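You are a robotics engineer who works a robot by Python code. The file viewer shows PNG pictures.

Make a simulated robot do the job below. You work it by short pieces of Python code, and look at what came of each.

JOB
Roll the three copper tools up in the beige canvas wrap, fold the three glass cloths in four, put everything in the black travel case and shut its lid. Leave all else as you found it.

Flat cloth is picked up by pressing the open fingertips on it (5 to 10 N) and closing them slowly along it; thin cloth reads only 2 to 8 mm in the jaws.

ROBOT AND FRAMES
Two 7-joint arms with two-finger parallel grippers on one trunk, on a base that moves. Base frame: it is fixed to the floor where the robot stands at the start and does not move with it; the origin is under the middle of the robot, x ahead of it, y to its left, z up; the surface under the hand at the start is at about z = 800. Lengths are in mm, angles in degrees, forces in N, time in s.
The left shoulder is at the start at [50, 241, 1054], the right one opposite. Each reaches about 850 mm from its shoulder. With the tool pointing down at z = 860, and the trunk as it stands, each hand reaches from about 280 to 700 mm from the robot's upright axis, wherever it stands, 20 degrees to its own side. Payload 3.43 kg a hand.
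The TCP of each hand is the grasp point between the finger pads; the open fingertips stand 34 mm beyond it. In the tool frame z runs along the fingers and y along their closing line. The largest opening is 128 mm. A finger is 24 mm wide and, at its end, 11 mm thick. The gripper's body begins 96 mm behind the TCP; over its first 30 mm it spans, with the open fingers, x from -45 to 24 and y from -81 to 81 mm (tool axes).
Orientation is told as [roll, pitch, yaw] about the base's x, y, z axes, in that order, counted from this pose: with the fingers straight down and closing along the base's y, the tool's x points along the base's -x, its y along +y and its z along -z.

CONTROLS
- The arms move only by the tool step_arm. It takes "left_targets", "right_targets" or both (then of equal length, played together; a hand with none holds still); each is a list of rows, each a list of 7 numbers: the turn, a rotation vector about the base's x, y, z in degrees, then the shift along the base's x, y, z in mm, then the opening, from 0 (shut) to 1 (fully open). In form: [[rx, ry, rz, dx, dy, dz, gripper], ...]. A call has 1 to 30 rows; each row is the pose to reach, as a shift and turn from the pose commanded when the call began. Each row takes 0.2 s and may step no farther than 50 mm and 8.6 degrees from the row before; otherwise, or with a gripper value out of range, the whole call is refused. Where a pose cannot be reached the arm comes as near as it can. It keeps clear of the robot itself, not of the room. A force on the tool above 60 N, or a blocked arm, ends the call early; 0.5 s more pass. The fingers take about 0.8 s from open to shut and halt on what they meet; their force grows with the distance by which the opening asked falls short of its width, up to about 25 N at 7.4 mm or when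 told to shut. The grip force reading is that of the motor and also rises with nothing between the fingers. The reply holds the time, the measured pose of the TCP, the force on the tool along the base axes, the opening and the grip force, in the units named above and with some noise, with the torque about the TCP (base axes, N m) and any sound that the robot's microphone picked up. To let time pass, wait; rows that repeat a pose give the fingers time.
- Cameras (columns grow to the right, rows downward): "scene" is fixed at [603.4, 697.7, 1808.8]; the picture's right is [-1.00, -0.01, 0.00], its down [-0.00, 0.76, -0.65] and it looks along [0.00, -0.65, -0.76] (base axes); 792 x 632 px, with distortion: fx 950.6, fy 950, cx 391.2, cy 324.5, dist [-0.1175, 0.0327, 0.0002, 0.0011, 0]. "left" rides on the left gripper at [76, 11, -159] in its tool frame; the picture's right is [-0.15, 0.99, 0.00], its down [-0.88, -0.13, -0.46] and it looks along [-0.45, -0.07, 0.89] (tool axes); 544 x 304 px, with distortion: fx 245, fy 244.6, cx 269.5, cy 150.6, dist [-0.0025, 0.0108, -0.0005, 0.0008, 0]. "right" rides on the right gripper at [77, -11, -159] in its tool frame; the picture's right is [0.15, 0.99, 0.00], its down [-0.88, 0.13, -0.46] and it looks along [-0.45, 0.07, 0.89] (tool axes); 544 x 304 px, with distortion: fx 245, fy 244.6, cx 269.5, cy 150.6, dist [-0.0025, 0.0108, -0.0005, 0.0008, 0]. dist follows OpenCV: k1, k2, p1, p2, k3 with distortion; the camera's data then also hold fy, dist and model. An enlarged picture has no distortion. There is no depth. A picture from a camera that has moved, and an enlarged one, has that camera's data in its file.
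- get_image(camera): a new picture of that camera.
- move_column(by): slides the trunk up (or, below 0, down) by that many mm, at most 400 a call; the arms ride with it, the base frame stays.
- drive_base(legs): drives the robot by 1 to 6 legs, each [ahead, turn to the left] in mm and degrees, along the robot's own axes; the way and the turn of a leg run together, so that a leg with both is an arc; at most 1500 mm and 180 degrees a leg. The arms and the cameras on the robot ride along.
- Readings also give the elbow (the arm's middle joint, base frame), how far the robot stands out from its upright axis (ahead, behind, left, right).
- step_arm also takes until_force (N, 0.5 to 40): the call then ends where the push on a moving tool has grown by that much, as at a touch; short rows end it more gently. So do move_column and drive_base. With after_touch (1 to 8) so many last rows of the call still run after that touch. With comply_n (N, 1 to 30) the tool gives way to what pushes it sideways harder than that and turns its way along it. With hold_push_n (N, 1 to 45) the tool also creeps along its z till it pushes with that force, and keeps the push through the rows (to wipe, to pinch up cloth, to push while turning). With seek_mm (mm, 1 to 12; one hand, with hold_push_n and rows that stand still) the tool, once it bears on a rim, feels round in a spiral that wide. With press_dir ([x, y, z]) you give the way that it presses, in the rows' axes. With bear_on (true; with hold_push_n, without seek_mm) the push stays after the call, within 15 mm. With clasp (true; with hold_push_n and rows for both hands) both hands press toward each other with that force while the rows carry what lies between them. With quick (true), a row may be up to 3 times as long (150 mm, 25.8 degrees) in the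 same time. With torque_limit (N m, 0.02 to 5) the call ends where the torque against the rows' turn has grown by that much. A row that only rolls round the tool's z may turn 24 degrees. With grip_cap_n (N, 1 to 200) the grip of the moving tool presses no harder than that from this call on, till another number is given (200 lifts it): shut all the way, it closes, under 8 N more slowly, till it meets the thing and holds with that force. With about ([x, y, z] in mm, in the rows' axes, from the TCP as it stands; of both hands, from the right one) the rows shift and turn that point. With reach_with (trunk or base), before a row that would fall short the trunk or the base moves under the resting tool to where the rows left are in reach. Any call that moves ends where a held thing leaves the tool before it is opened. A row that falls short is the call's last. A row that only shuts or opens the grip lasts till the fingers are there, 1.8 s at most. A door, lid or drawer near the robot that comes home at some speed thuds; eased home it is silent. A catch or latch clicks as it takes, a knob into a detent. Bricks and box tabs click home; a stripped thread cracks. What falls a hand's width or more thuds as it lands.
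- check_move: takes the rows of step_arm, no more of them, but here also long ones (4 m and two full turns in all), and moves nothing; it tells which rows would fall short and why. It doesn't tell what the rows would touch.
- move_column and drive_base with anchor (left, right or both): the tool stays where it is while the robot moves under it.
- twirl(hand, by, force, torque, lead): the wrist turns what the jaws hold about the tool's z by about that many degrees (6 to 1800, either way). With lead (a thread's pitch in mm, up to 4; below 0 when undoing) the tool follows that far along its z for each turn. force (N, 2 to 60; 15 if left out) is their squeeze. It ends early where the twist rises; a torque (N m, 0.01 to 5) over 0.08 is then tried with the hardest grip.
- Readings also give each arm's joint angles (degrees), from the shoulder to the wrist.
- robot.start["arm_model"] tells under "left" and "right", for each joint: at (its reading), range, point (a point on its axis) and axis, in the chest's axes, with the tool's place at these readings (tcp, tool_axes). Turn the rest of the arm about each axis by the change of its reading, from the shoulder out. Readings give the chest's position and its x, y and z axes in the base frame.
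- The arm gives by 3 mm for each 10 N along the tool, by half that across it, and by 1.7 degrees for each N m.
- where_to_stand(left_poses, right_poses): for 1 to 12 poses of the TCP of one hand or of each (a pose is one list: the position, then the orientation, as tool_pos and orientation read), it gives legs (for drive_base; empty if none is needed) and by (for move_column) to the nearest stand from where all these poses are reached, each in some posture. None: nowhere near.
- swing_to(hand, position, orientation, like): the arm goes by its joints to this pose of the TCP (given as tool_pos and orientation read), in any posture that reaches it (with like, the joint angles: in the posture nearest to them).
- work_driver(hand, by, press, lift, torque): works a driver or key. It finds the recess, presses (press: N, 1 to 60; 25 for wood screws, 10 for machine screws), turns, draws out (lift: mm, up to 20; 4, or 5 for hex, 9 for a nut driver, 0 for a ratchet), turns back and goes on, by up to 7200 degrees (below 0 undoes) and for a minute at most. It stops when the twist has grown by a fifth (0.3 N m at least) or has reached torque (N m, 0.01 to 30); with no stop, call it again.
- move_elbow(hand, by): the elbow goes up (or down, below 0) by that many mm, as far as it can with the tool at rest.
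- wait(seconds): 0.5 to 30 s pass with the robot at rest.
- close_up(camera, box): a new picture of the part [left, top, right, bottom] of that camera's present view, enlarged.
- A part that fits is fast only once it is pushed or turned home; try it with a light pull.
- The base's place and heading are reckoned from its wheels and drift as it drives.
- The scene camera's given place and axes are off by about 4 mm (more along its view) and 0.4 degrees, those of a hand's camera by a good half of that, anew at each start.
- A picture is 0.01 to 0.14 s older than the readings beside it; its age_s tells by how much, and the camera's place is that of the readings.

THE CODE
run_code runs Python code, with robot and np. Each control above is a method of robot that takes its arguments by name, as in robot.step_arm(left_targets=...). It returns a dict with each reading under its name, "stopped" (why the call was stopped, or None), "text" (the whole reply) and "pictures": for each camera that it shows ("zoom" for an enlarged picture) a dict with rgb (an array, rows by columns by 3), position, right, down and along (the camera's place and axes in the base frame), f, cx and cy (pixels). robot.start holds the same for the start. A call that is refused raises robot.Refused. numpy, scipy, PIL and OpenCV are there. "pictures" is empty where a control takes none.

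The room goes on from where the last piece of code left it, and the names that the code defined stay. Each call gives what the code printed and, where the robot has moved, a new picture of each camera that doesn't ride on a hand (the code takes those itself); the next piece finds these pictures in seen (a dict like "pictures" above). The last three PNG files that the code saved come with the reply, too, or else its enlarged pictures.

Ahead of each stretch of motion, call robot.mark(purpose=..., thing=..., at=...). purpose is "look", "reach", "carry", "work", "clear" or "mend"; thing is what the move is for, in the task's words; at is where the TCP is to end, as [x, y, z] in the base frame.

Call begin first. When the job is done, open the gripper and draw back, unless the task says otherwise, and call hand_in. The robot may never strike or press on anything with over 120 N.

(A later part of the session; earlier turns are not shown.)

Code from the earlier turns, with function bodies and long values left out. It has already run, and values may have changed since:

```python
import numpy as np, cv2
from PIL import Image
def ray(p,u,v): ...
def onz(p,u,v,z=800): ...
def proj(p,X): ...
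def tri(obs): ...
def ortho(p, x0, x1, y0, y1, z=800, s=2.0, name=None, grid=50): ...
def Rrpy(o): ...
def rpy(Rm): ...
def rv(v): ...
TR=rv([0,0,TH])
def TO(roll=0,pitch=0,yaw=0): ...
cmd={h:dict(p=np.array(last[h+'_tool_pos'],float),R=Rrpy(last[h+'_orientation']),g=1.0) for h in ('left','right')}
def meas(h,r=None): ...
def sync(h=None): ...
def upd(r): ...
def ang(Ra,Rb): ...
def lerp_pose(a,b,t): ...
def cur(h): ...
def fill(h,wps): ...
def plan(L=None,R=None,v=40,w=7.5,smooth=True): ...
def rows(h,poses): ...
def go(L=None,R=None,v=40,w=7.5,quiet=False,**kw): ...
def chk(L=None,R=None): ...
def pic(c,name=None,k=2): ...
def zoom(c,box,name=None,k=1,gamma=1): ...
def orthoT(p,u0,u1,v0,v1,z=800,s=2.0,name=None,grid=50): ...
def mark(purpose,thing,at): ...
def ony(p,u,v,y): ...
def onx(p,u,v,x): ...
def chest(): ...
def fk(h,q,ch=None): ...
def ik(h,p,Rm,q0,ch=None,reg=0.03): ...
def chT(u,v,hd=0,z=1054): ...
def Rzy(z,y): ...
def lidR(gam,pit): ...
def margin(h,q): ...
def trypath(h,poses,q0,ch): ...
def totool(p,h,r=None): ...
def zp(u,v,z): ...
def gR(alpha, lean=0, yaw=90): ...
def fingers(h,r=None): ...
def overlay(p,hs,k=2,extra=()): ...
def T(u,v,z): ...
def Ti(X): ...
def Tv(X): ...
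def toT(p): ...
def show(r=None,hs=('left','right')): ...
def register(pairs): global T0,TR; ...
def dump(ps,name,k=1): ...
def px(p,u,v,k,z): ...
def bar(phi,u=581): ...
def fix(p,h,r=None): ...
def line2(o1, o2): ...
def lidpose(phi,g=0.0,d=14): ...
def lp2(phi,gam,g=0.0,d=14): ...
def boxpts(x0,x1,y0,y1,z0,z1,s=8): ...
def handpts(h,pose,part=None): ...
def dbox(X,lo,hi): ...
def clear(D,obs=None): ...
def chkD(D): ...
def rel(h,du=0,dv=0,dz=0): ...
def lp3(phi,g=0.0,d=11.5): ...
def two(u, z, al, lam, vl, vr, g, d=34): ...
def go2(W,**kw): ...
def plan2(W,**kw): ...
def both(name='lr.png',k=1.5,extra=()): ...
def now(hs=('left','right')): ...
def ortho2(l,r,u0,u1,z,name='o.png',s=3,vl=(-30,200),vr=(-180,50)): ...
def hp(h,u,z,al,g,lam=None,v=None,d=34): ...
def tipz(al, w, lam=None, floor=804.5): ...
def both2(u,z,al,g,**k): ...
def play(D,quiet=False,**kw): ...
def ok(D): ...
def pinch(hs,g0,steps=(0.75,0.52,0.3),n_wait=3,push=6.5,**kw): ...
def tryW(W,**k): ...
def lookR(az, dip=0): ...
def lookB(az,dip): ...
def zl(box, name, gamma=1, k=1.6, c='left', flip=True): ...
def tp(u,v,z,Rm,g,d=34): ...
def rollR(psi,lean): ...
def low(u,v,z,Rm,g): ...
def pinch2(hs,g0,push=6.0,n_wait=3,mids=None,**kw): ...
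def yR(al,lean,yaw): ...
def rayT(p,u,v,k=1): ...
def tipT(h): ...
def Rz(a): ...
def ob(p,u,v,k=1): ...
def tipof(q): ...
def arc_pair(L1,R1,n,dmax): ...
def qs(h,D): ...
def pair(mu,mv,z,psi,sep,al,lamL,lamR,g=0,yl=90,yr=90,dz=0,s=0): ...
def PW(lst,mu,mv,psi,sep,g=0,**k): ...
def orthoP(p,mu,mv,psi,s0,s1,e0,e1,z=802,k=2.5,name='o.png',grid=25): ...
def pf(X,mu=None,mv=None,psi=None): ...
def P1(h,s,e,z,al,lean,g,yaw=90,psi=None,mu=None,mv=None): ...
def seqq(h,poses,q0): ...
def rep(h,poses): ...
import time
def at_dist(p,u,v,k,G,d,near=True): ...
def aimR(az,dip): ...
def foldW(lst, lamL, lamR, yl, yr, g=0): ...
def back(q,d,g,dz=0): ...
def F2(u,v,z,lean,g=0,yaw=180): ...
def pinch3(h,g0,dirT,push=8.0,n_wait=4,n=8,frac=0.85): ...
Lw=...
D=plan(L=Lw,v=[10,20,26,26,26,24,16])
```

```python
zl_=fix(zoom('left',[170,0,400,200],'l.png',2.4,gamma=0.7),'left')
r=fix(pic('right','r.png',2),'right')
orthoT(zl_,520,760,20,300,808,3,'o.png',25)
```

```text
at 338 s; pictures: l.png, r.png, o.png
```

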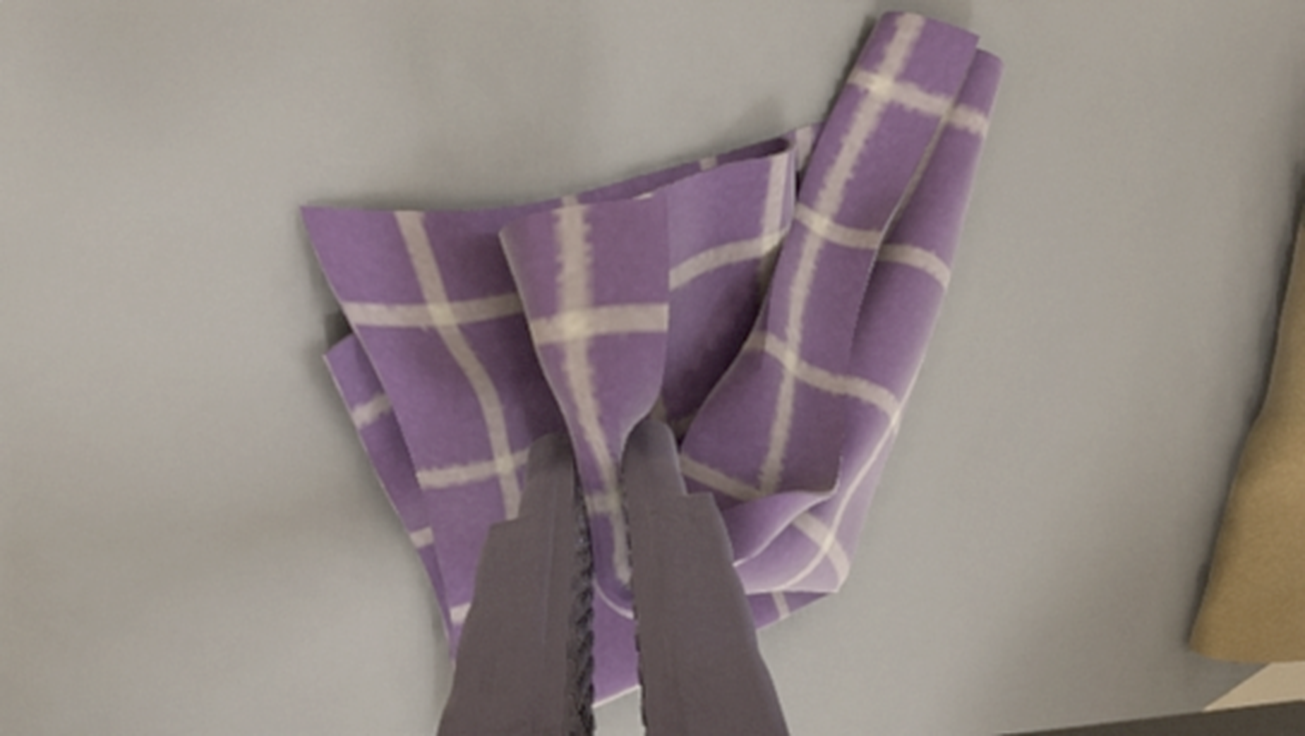

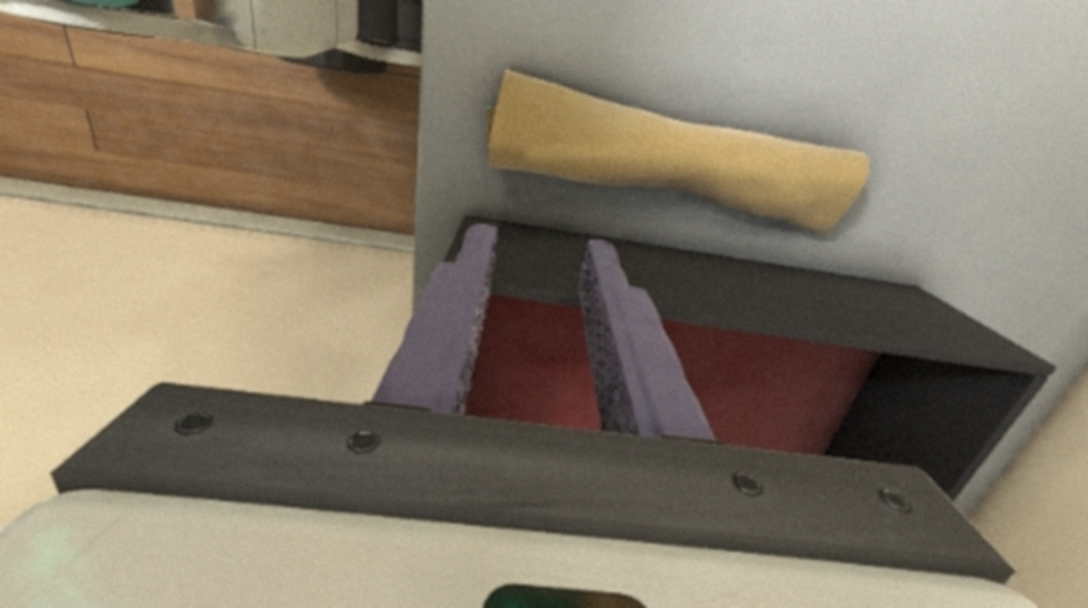

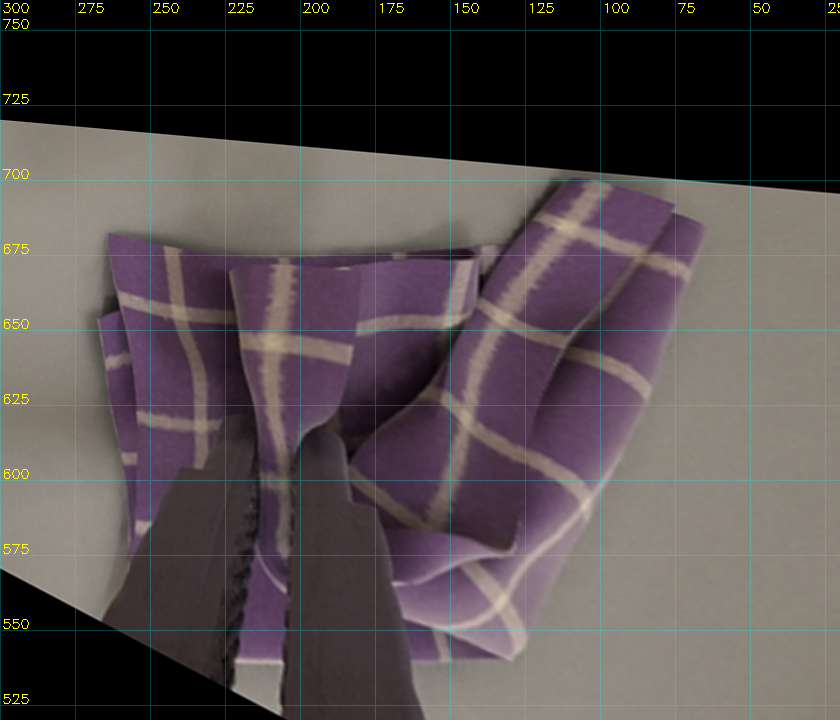

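```python
Lw=[F2(617,208,823,32),F2(617,208,825,32,0.2),F2(617,212,832,30,0.33),F2(617,222,842,28,0.38),F2(620,232,875,22,0.35),F2(660,130,905,6,0.25)]
D=plan(L=Lw,v=[10,10,10,14,20,35]); clear(D)
if ok(D):
    mark('clear','purple glass cloth',Lw[-1][0])
    play(D)
    zl_=fix(zoom('left',[120,20,420,200],'l.png',2.4,gamma=0.7),'left')
    zs=zoom('scene',[270,340,470,520],'z.png',1.2,gamma=0.7)
    orthoT(zl_,520,760,20,300,808,3,'o.png',25)
```

```text
10 rows {'hands': (251.0, 9), 'lf-table': (12.4, 1)}
t 340.1 stopped: None
  left T [658.9 135.5 939.5] z [  -0.  -10. -100.] y [   0. -100.   10.] F [ 1.1 -0.5  0.4] w 32.1 gf 0.1 q [113, 13, -110, 59, -59, 86, 42] elb [ 425.  347. 1167.]
at 340 s; pictures: scene, l.png, z.png, o.png
```

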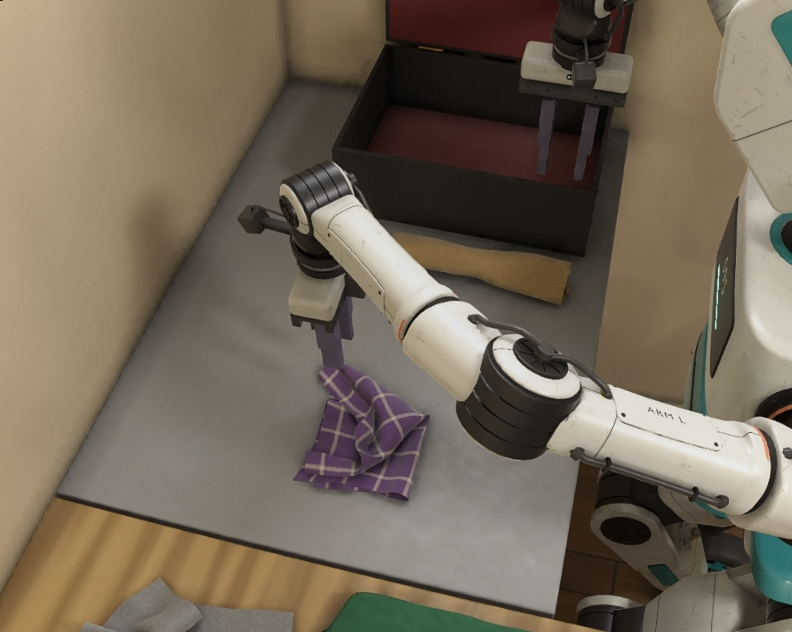

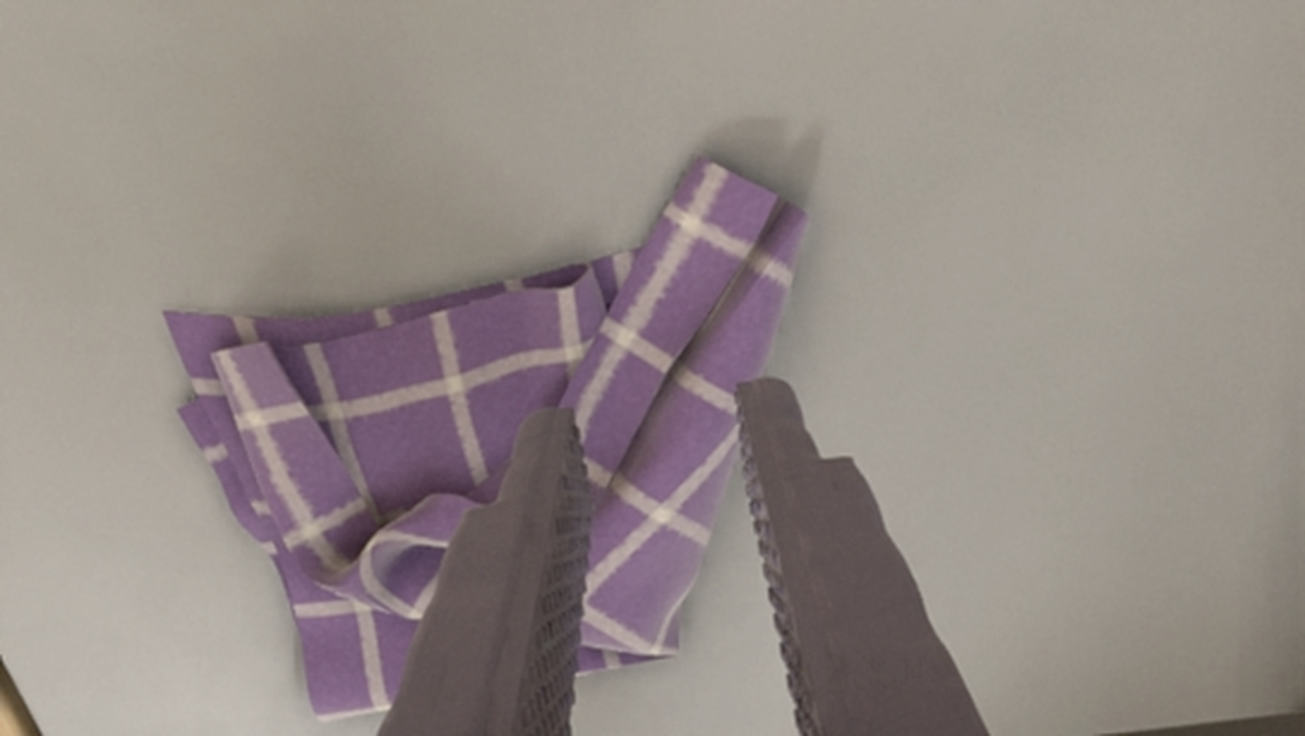

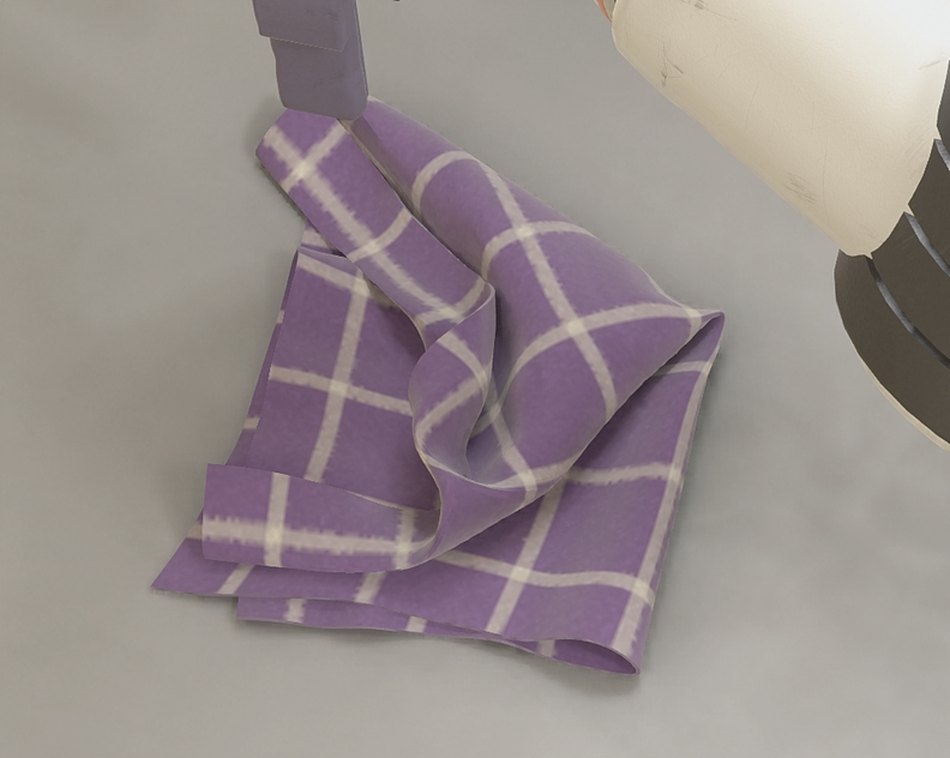

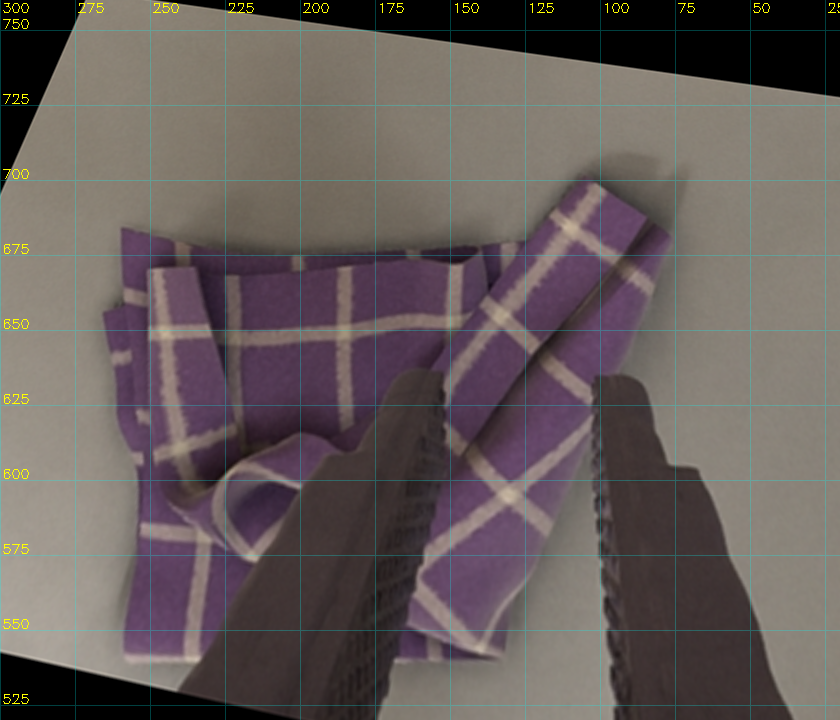

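```python
RLready=gR(0,58,90)
Lw=[tp(620,260,960,gR(0,25,150),0.3),tp(590,400,990,RLready,0.4)]
Rw=[tp(490,0,960,gR(2,-3,-90),0.22),tp(551,243,860,gR(4,-3,-90),0.2)]
D=plan(Lw,Rw,v=40,w=7.5); clear(D); o=ok(D); print(o); rep('left',Lw); rep('right',Rw+[tp(551,243,803,gR(4,-3,-90),0.2),tp(600,170,1040,gR(10,-30,-90),0.2)])
```

```text
15 rows {'hands': (74.5, 14), 'rf-table': (57.7, 14)}
right hand would fall short: row 15 (row 15: the arm would meet the robot's body; short by 25.0 mm and 0.0 degrees; no clear posture reaches the last pose from here; it does with the tool turned by [14.0, -4.0, 1.0] degrees about the base axes; with reach_with the robot looks for a place from which the rows are in reach)
False
   l [620. 260. 960.] 0.0 27 [114, 45, -100, 75, -54, 88, 1] [ 355.  503. 1143.]
   l [590. 400. 990.] 0.0 11 [98, 62, -85, 53, -35, 104, -85] [ 303.  561. 1077.]
   r [490.  -0. 960.] 0.0 20 [126, 24, -100, 100, -58, 86, -17] [ 375. -295. 1220.]
   r [551. 243. 860.] 7.7 3 [101, -20, -90, 52, -82, 87, -18] [ 417.  -62. 1108.]
   r [551. 243. 803.] 6.8 3 [93, -20, -90, 53, -91, 85, -17] [ 422.  -62. 1067.]
   r [ 600.  170. 1040.] 0.0 9 [104, 7, -68, 70, -81, 85, -25] [ 436. -204. 1136.]
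at 340 s; pictures: scene
```

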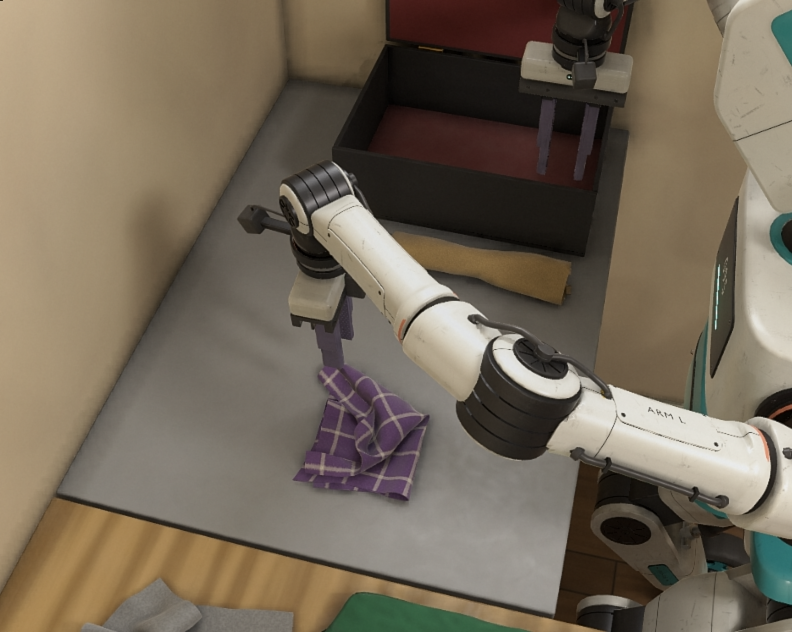

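```python
RP=gR(4,-15,-90)
Rw=[tp(490,10,960,gR(2,-8,-90),0.22),tp(549,240,850,RP,0.2)]
D=plan(Lw,Rw,v=40,w=7.5); clear(D); o=ok(D)
o2=ok({'right':D['right']+[tp(549,245,805,RP,0.2)]}); print(o,o2)
if o and o2:
    mark('mend','purple glass cloth: its folded corner',Rw[-1][0])
    play(D)
    zr=fix(zoom('right',[150,20,400,180],'r.png',2.2,gamma=0.8),'right')
    l=fix(pic('left','l.png',2),'left')
    orthoT(zr,500,700,170,320,808,4,'o.png',10)
```

```text
15 rows {'hands': (114.5, 14), 'rf-table': (45.2, 14)}
True True
t 343.6 stopped: None
  left T [ 589.2  430.2 1008.5] z [  1. -85. -53.] y [-100.   -1.   -0.] F [-1.3 -1.2 -1.9] w 50.0 gf 0.1 q [98, 63, -86, 54, -35, 103, -85] elb [ 300.  563. 1078.]
  right T [547.  231.6 882.4] z [  6.  27. -96.] y [100.   0.   7.] F [-0.2  1.6 -0.2] w 26.9 gf 0.0 q [107, -10, -103, 66, -67, 67, -18] elb [ 427. -112. 1139.]
at 344 s; pictures: scene, r.png, l.png, o.png
```

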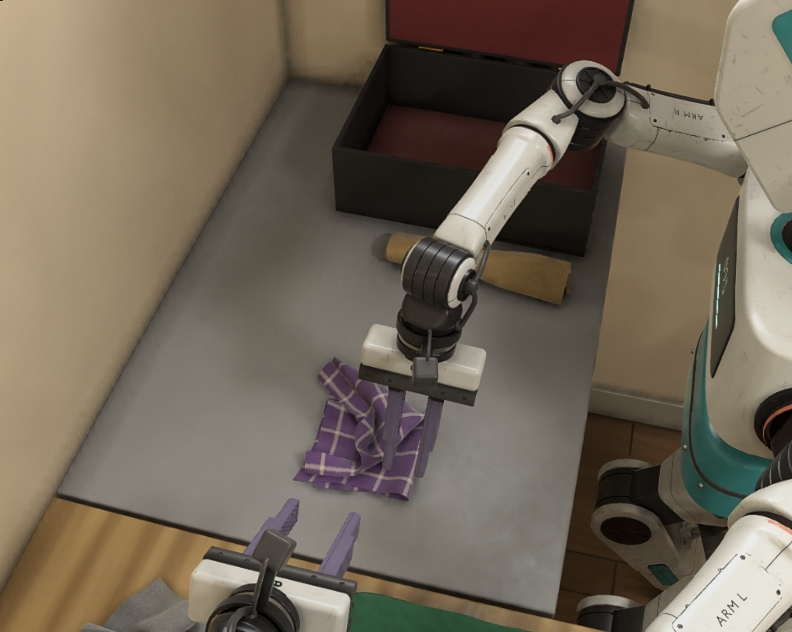

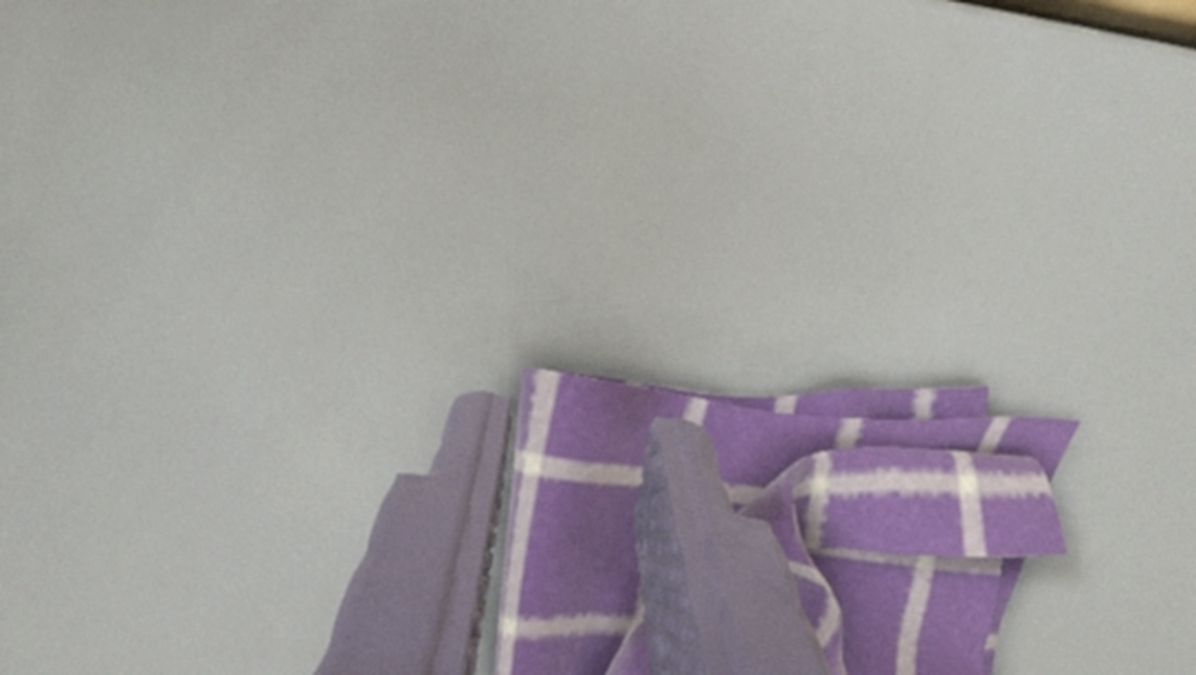

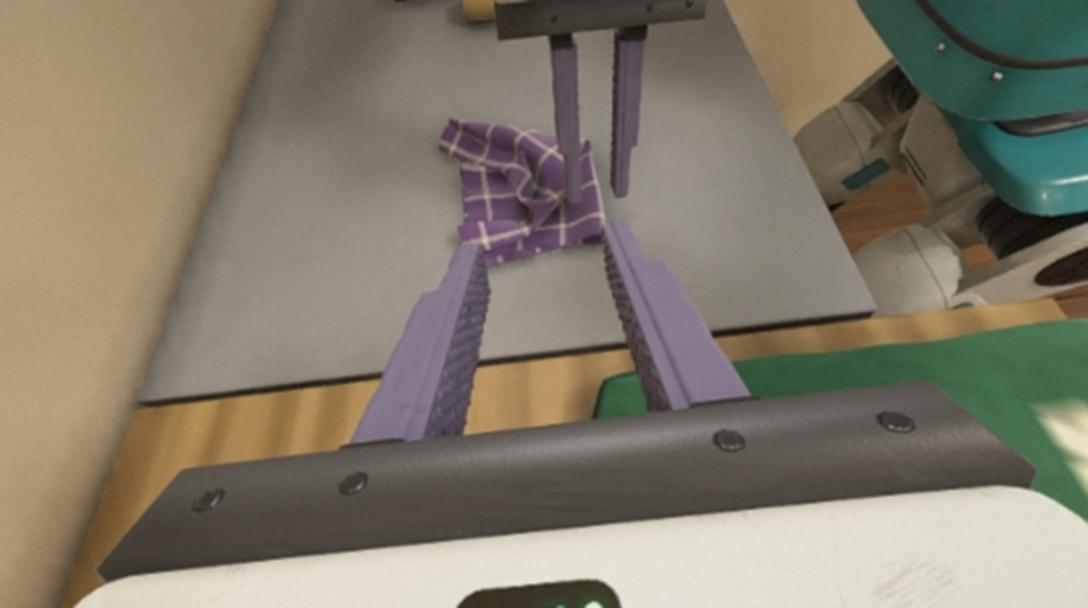

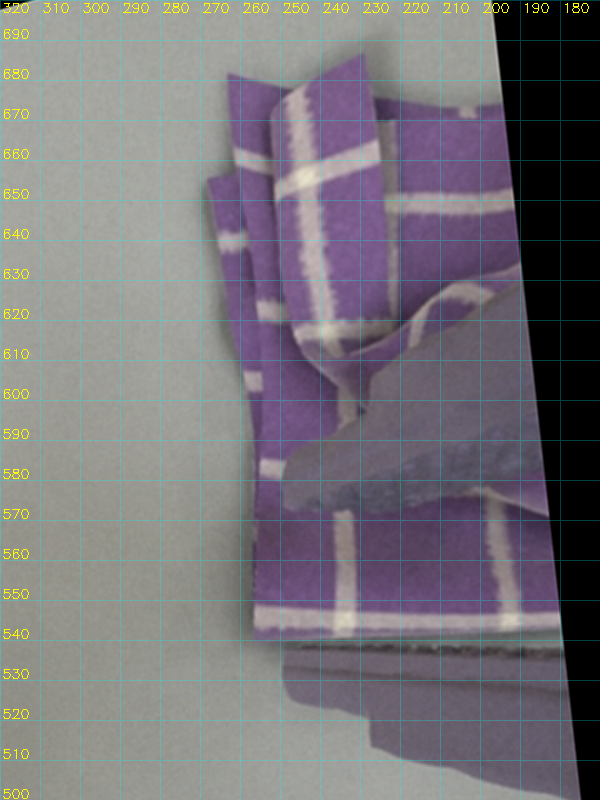

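```python
Rw=[tp(549,244,818,RP,0.19),tp(549,244,805.5,RP,0.19)]
D=plan(R=Rw,v=[17,12]); clear(D)
if ok(D):
    mark('mend','purple glass cloth: its folded corner',Rw[-1][0])
    play(D)
    zoom('scene',[360,455,460,535],'/tmp/r0.png',0.9,gamma=0.7)
    pinch3('right',0.19,[1,0,0],push=4,n_wait=2,n=3,frac=0.6)
    zoom('scene',[360,455,460,535],'/tmp/r1.png',0.9,gamma=0.7)
    dump([np.array(Image.open('/tmp/r0.png')),np.array(Image.open('/tmp/r1.png'))],'z.png')
    zr=fix(zoom('right',[150,20,400,180],'r.png',2.2,gamma=0.8),'right')
```

```text
4 rows {'hands': (97.1, 3), 'rf-table': (0.8, 3)}
t 344.8 stopped: None
  right T [546.6 235.5 838.2] z [  6.  27. -96.] y [100.   0.   7.] F [1.  2.1 0.4] w 23.9 gf 0.0 q [103, -12, -106, 66, -70, 63, -17] elb [ 431. -107. 1117.]
t 346.7 stopped: None
  right T [552.5 235.8 838.9] z [  6.  27. -96.] y [100.   0.   7.] F [0.1 2.1 5.3] w 2.4 gf 24.8 q [102, -12, -106, 65, -70, 63, -19] elb [ 431. -106. 1114.]
at 347 s; pictures: scene, r1.png, z.png, r.png
```

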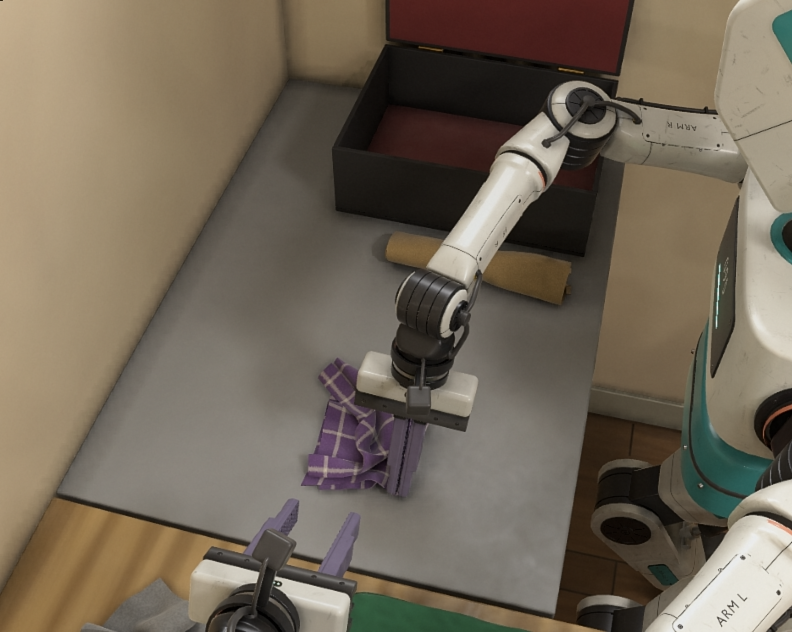

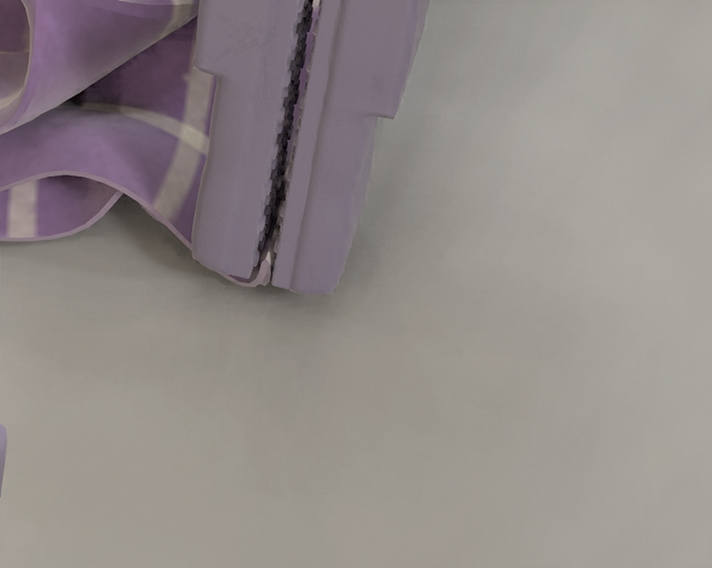

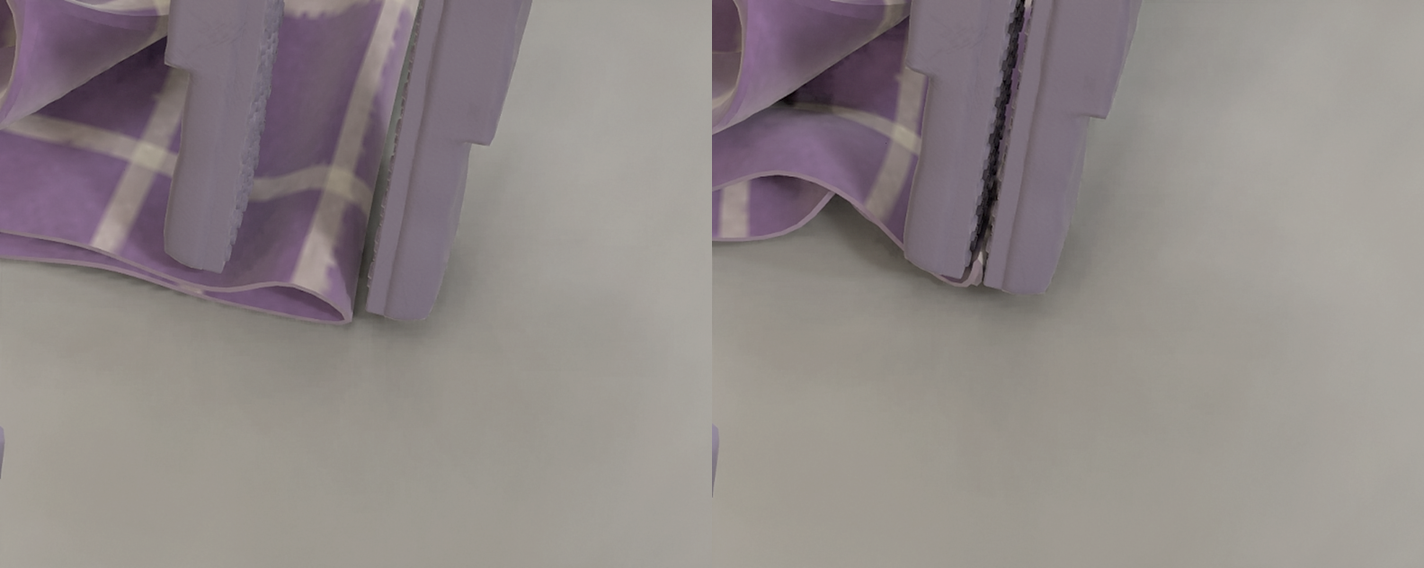

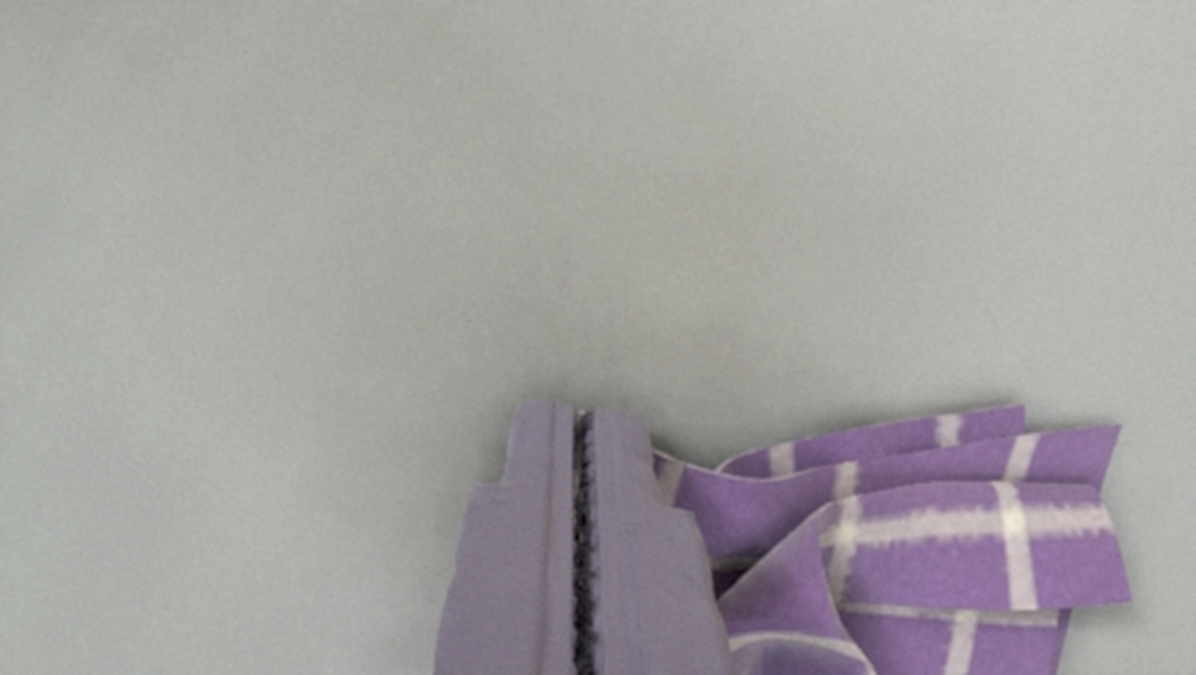

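```python
Rw=[tp(557,243,816,RP,0),tp(585,220,900,gR(6,-15,-90),0),tp(595,165,1030,gR(8,-12,-90),0)]
Lw=[cur('left'),tp(595,370,965,RLready,0.45),tp(600,300,935,gR(0,62,90),0.45)]
D=plan(Lw,Rw,v=[8,22,26]); clear(D)
if ok(D):
    mark('mend','purple glass cloth: hang the strip by its folded corner',Rw[-1][0])
    play(D)
    time.sleep(2)
    l=fix(pic('left','l.png',2.2),'left')
    r=fix(pic('right','r.png',2),'right')
    zs=zoom('scene',[260,250,520,500],'z.png',1.2,gamma=0.7)
```

```text
13 rows {'hands': (98.6, 0), 'rf-table': (5.9, 0)}
t 349.9 stopped: None
  left T [599.4 331.6 951.6] z [  0. -88. -47.] y [-100.   -0.   -0.] F [ 0.  -1.2  1. ] w 58.0 gf 0.0 q [87, 63, -84, 72, -31, 84, -83] elb [ 300.  564. 1049.]
  right T [ 590.5  157.2 1063.4] z [ 13.  20. -97.] y [99.  1. 14.] F [ 0.2  1.4 -0.5] w 2.4 gf 25.5 q [121, -6, -94, 51, -62, 90, -31] elb [ 399. -133. 1213.]
at 351 s; pictures: scene, l.png, r.png, z.png
```

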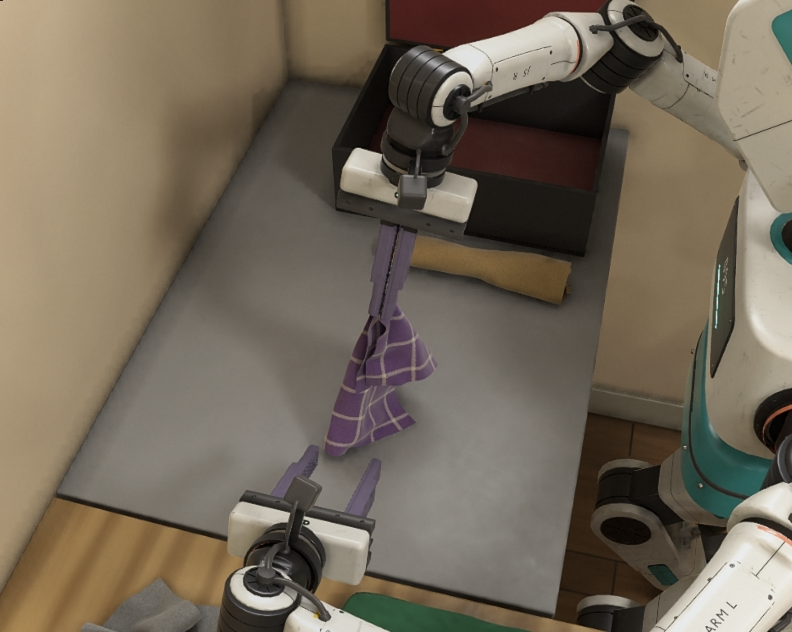

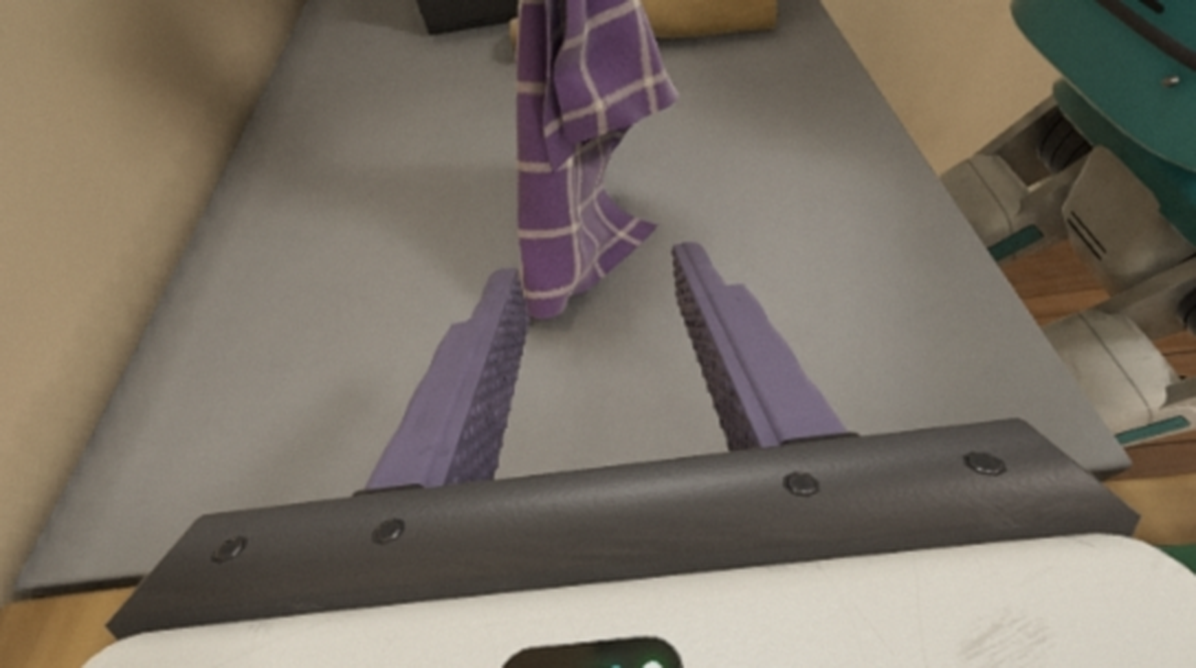

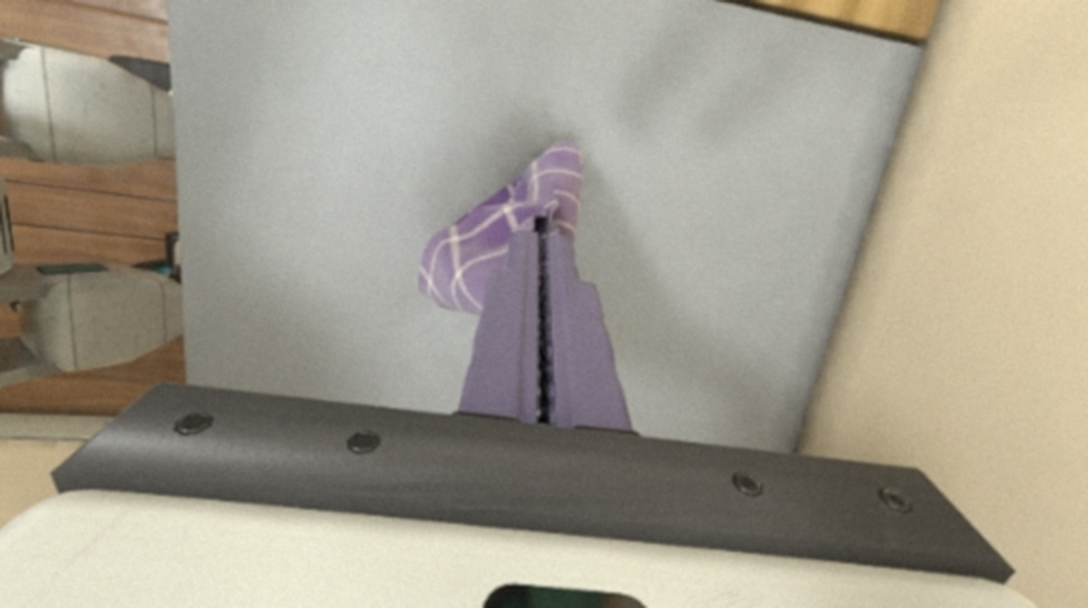

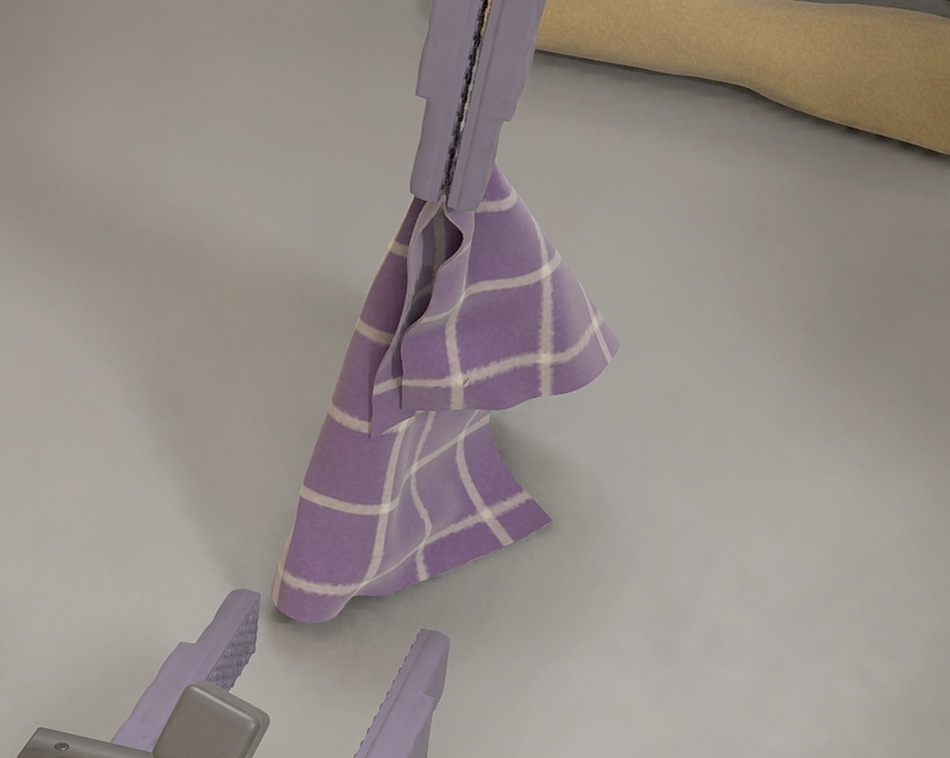

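```python
zl_=fix(zoom('left',[200,0,340,150],'l.png',2.4,gamma=0.7),'left')
zs=zoom('scene',[310,300,450,412],'z.png',1.2,gamma=0.7)
zr=fix(zoom('right',[190,50,330,170],'r.png',2.2,gamma=0.8),'right')
```

```text
at 351 s; pictures: l.png, z.png, r.png
```

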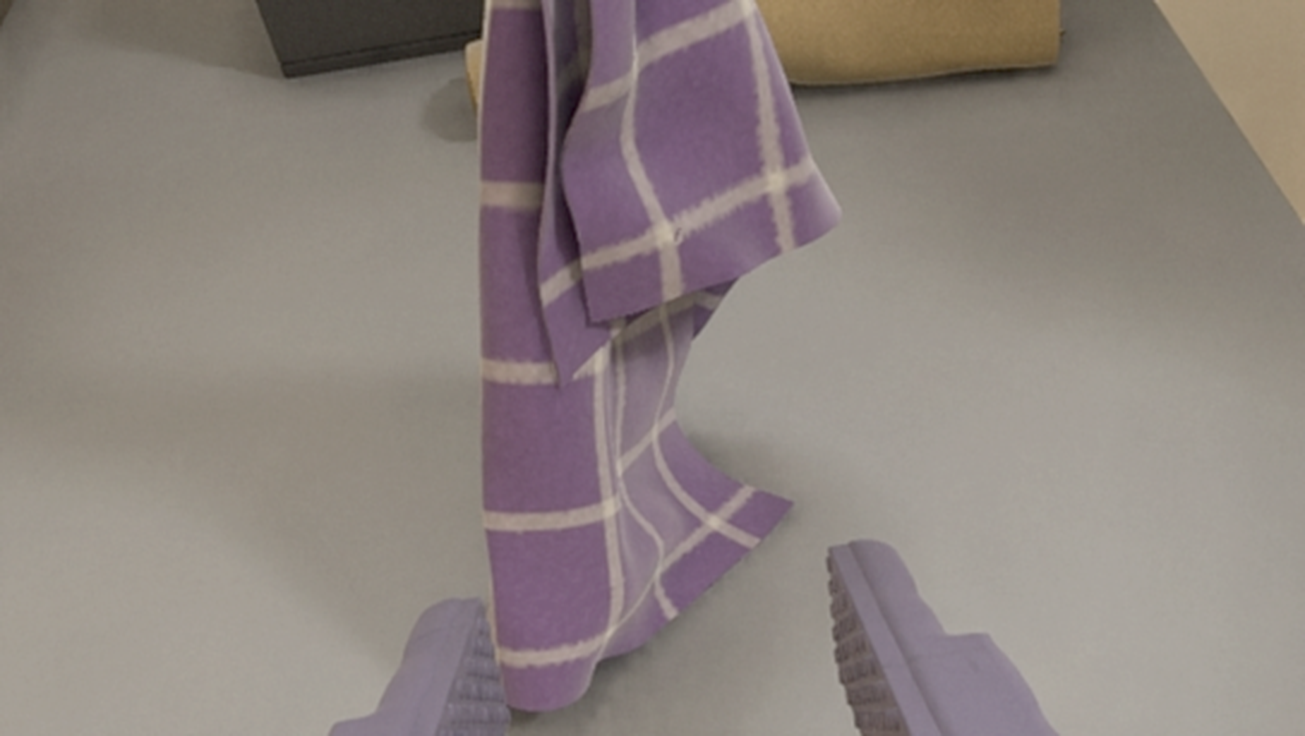

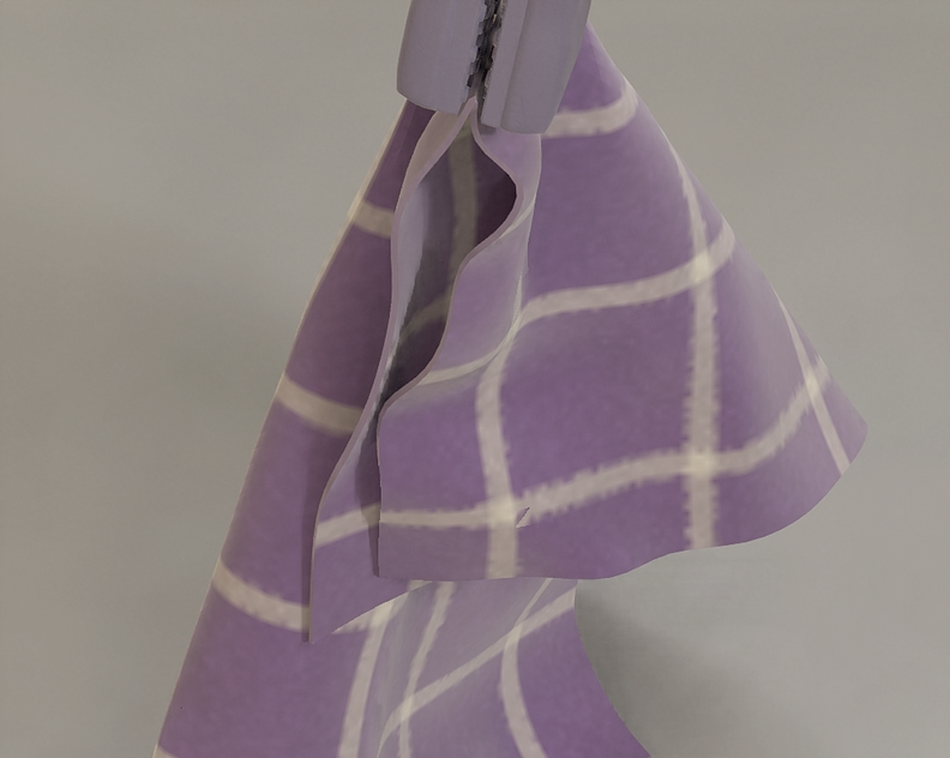

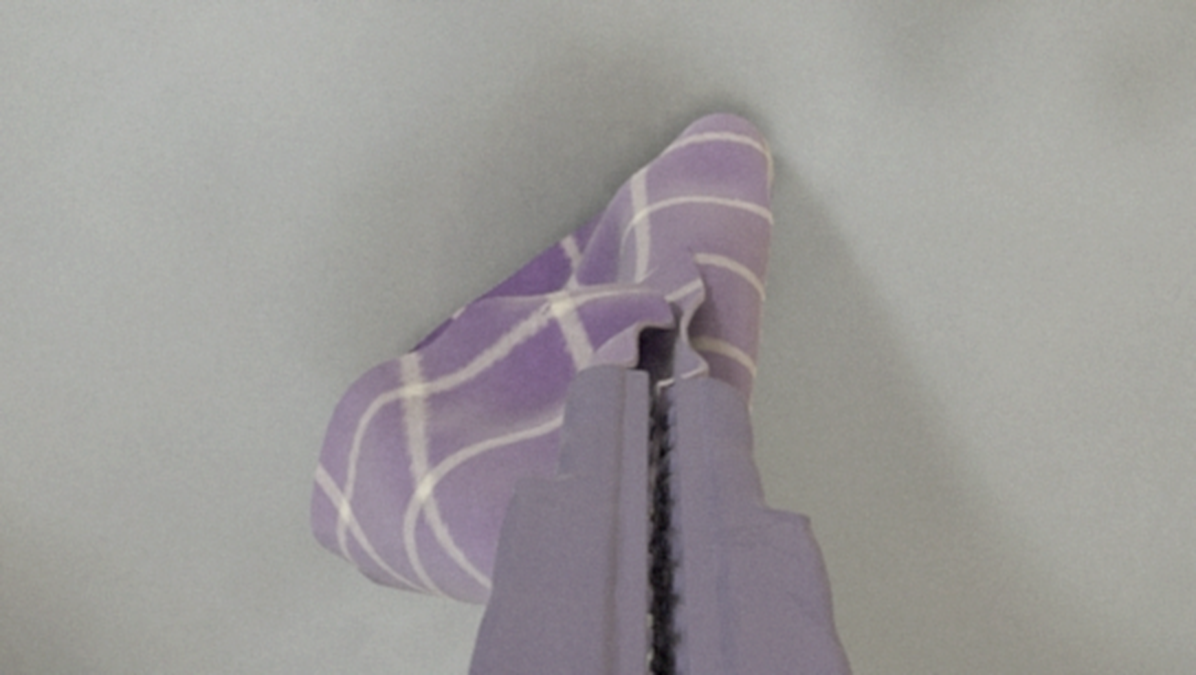

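```python
G=tipT('right'); print(G)
for nm,a,b,c in [('A',(560,388),(310,642),(693,250)),('D',(590,322),(378,575),(662,283)),('Dstripe',(667,236),(502,516),(562,302)),('2nd',(778,183),(700,464),(412,390)),('body3',(483,370),(220,572),None),('body2',(483,192),(283,385),None)]:
    obs=[ob(zl_,*a,2.4),ob(zs,*b,1.2)]+([ob(zr,*c,2.2)] if c else [])
    print(nm,*tri(obs))
print('bottom',*tri([ob(zl_,555,660,2.4),ob(zr,720,137,2.2)]))
print('body stripe3',*tri([ob(zl_,545,372,2.4),ob(zr,725,262,2.2)]))
print('corner far',onz(toT(zl_),795/2.4,503/2.4,802))
```

```text
[ 595.1  164.1 1030.4]
A [622.8 187.5 902. ] [2.0, 2.2, 1.5]
D [613.2 179.5 914.2] [2.4, 2.6, 2.6]
Dstripe [591.  173.5 930. ] [1.9, 2.5, 1.1]
2nd [561.5 149.4 924.2] [1.7, 2.5, 1.1]
body3 [643.8 168.9 894.7] [0.4, 0.4]
body2 [633.8 157.3 936.9] [0.7, 0.7]
bottom [639.5 217.6 830.1] [2.0, 2.0]
body stripe3 [628.  186.9 905.7] [3.4, 3.4]
corner far [559.  141.2 802. ]
at 351 s; pictures: none, as the robot has not moved
```

```python
Rw=[tp(595,130,1095,gR(12,-12,-90),0),tp(590,30,1115,gR(14,-8,-90),0),tp(590,10,1075,gR(10,-6,-90),0),tp(590,60,1035,gR(6,-8,-90),0),tp(590,190,995,gR(2,-14,-85),0)]
D=plan(R=Rw,v=[28,30,20,22,24]); clear(D)
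if ok(D):
    mark('mend','purple glass cloth: trail the strip',Rw[-1][0])
    play(D)
    time.sleep(2)
    l=fix(pic('left','l.png',2.2),'left')
    r=fix(pic('right','r.png',2),'right')
    zs=zoom('scene',[260,270,520,490],'z.png',1.2,gamma=0.7)
```

```text
19 rows {'hands': (107.2, 18)}
t 355.7 stopped: None
  right T [ 588.3  181.  1028. ] z [  4.  24. -97.] y [99.  8.  6.] F [1.  2.3 0.7] w 2.4 gf 24.4 q [117, -10, -94, 46, -60, 89, -37] elb [ 407. -112. 1187.]
at 356 s; pictures: scene, l.png, r.png, z.png
```

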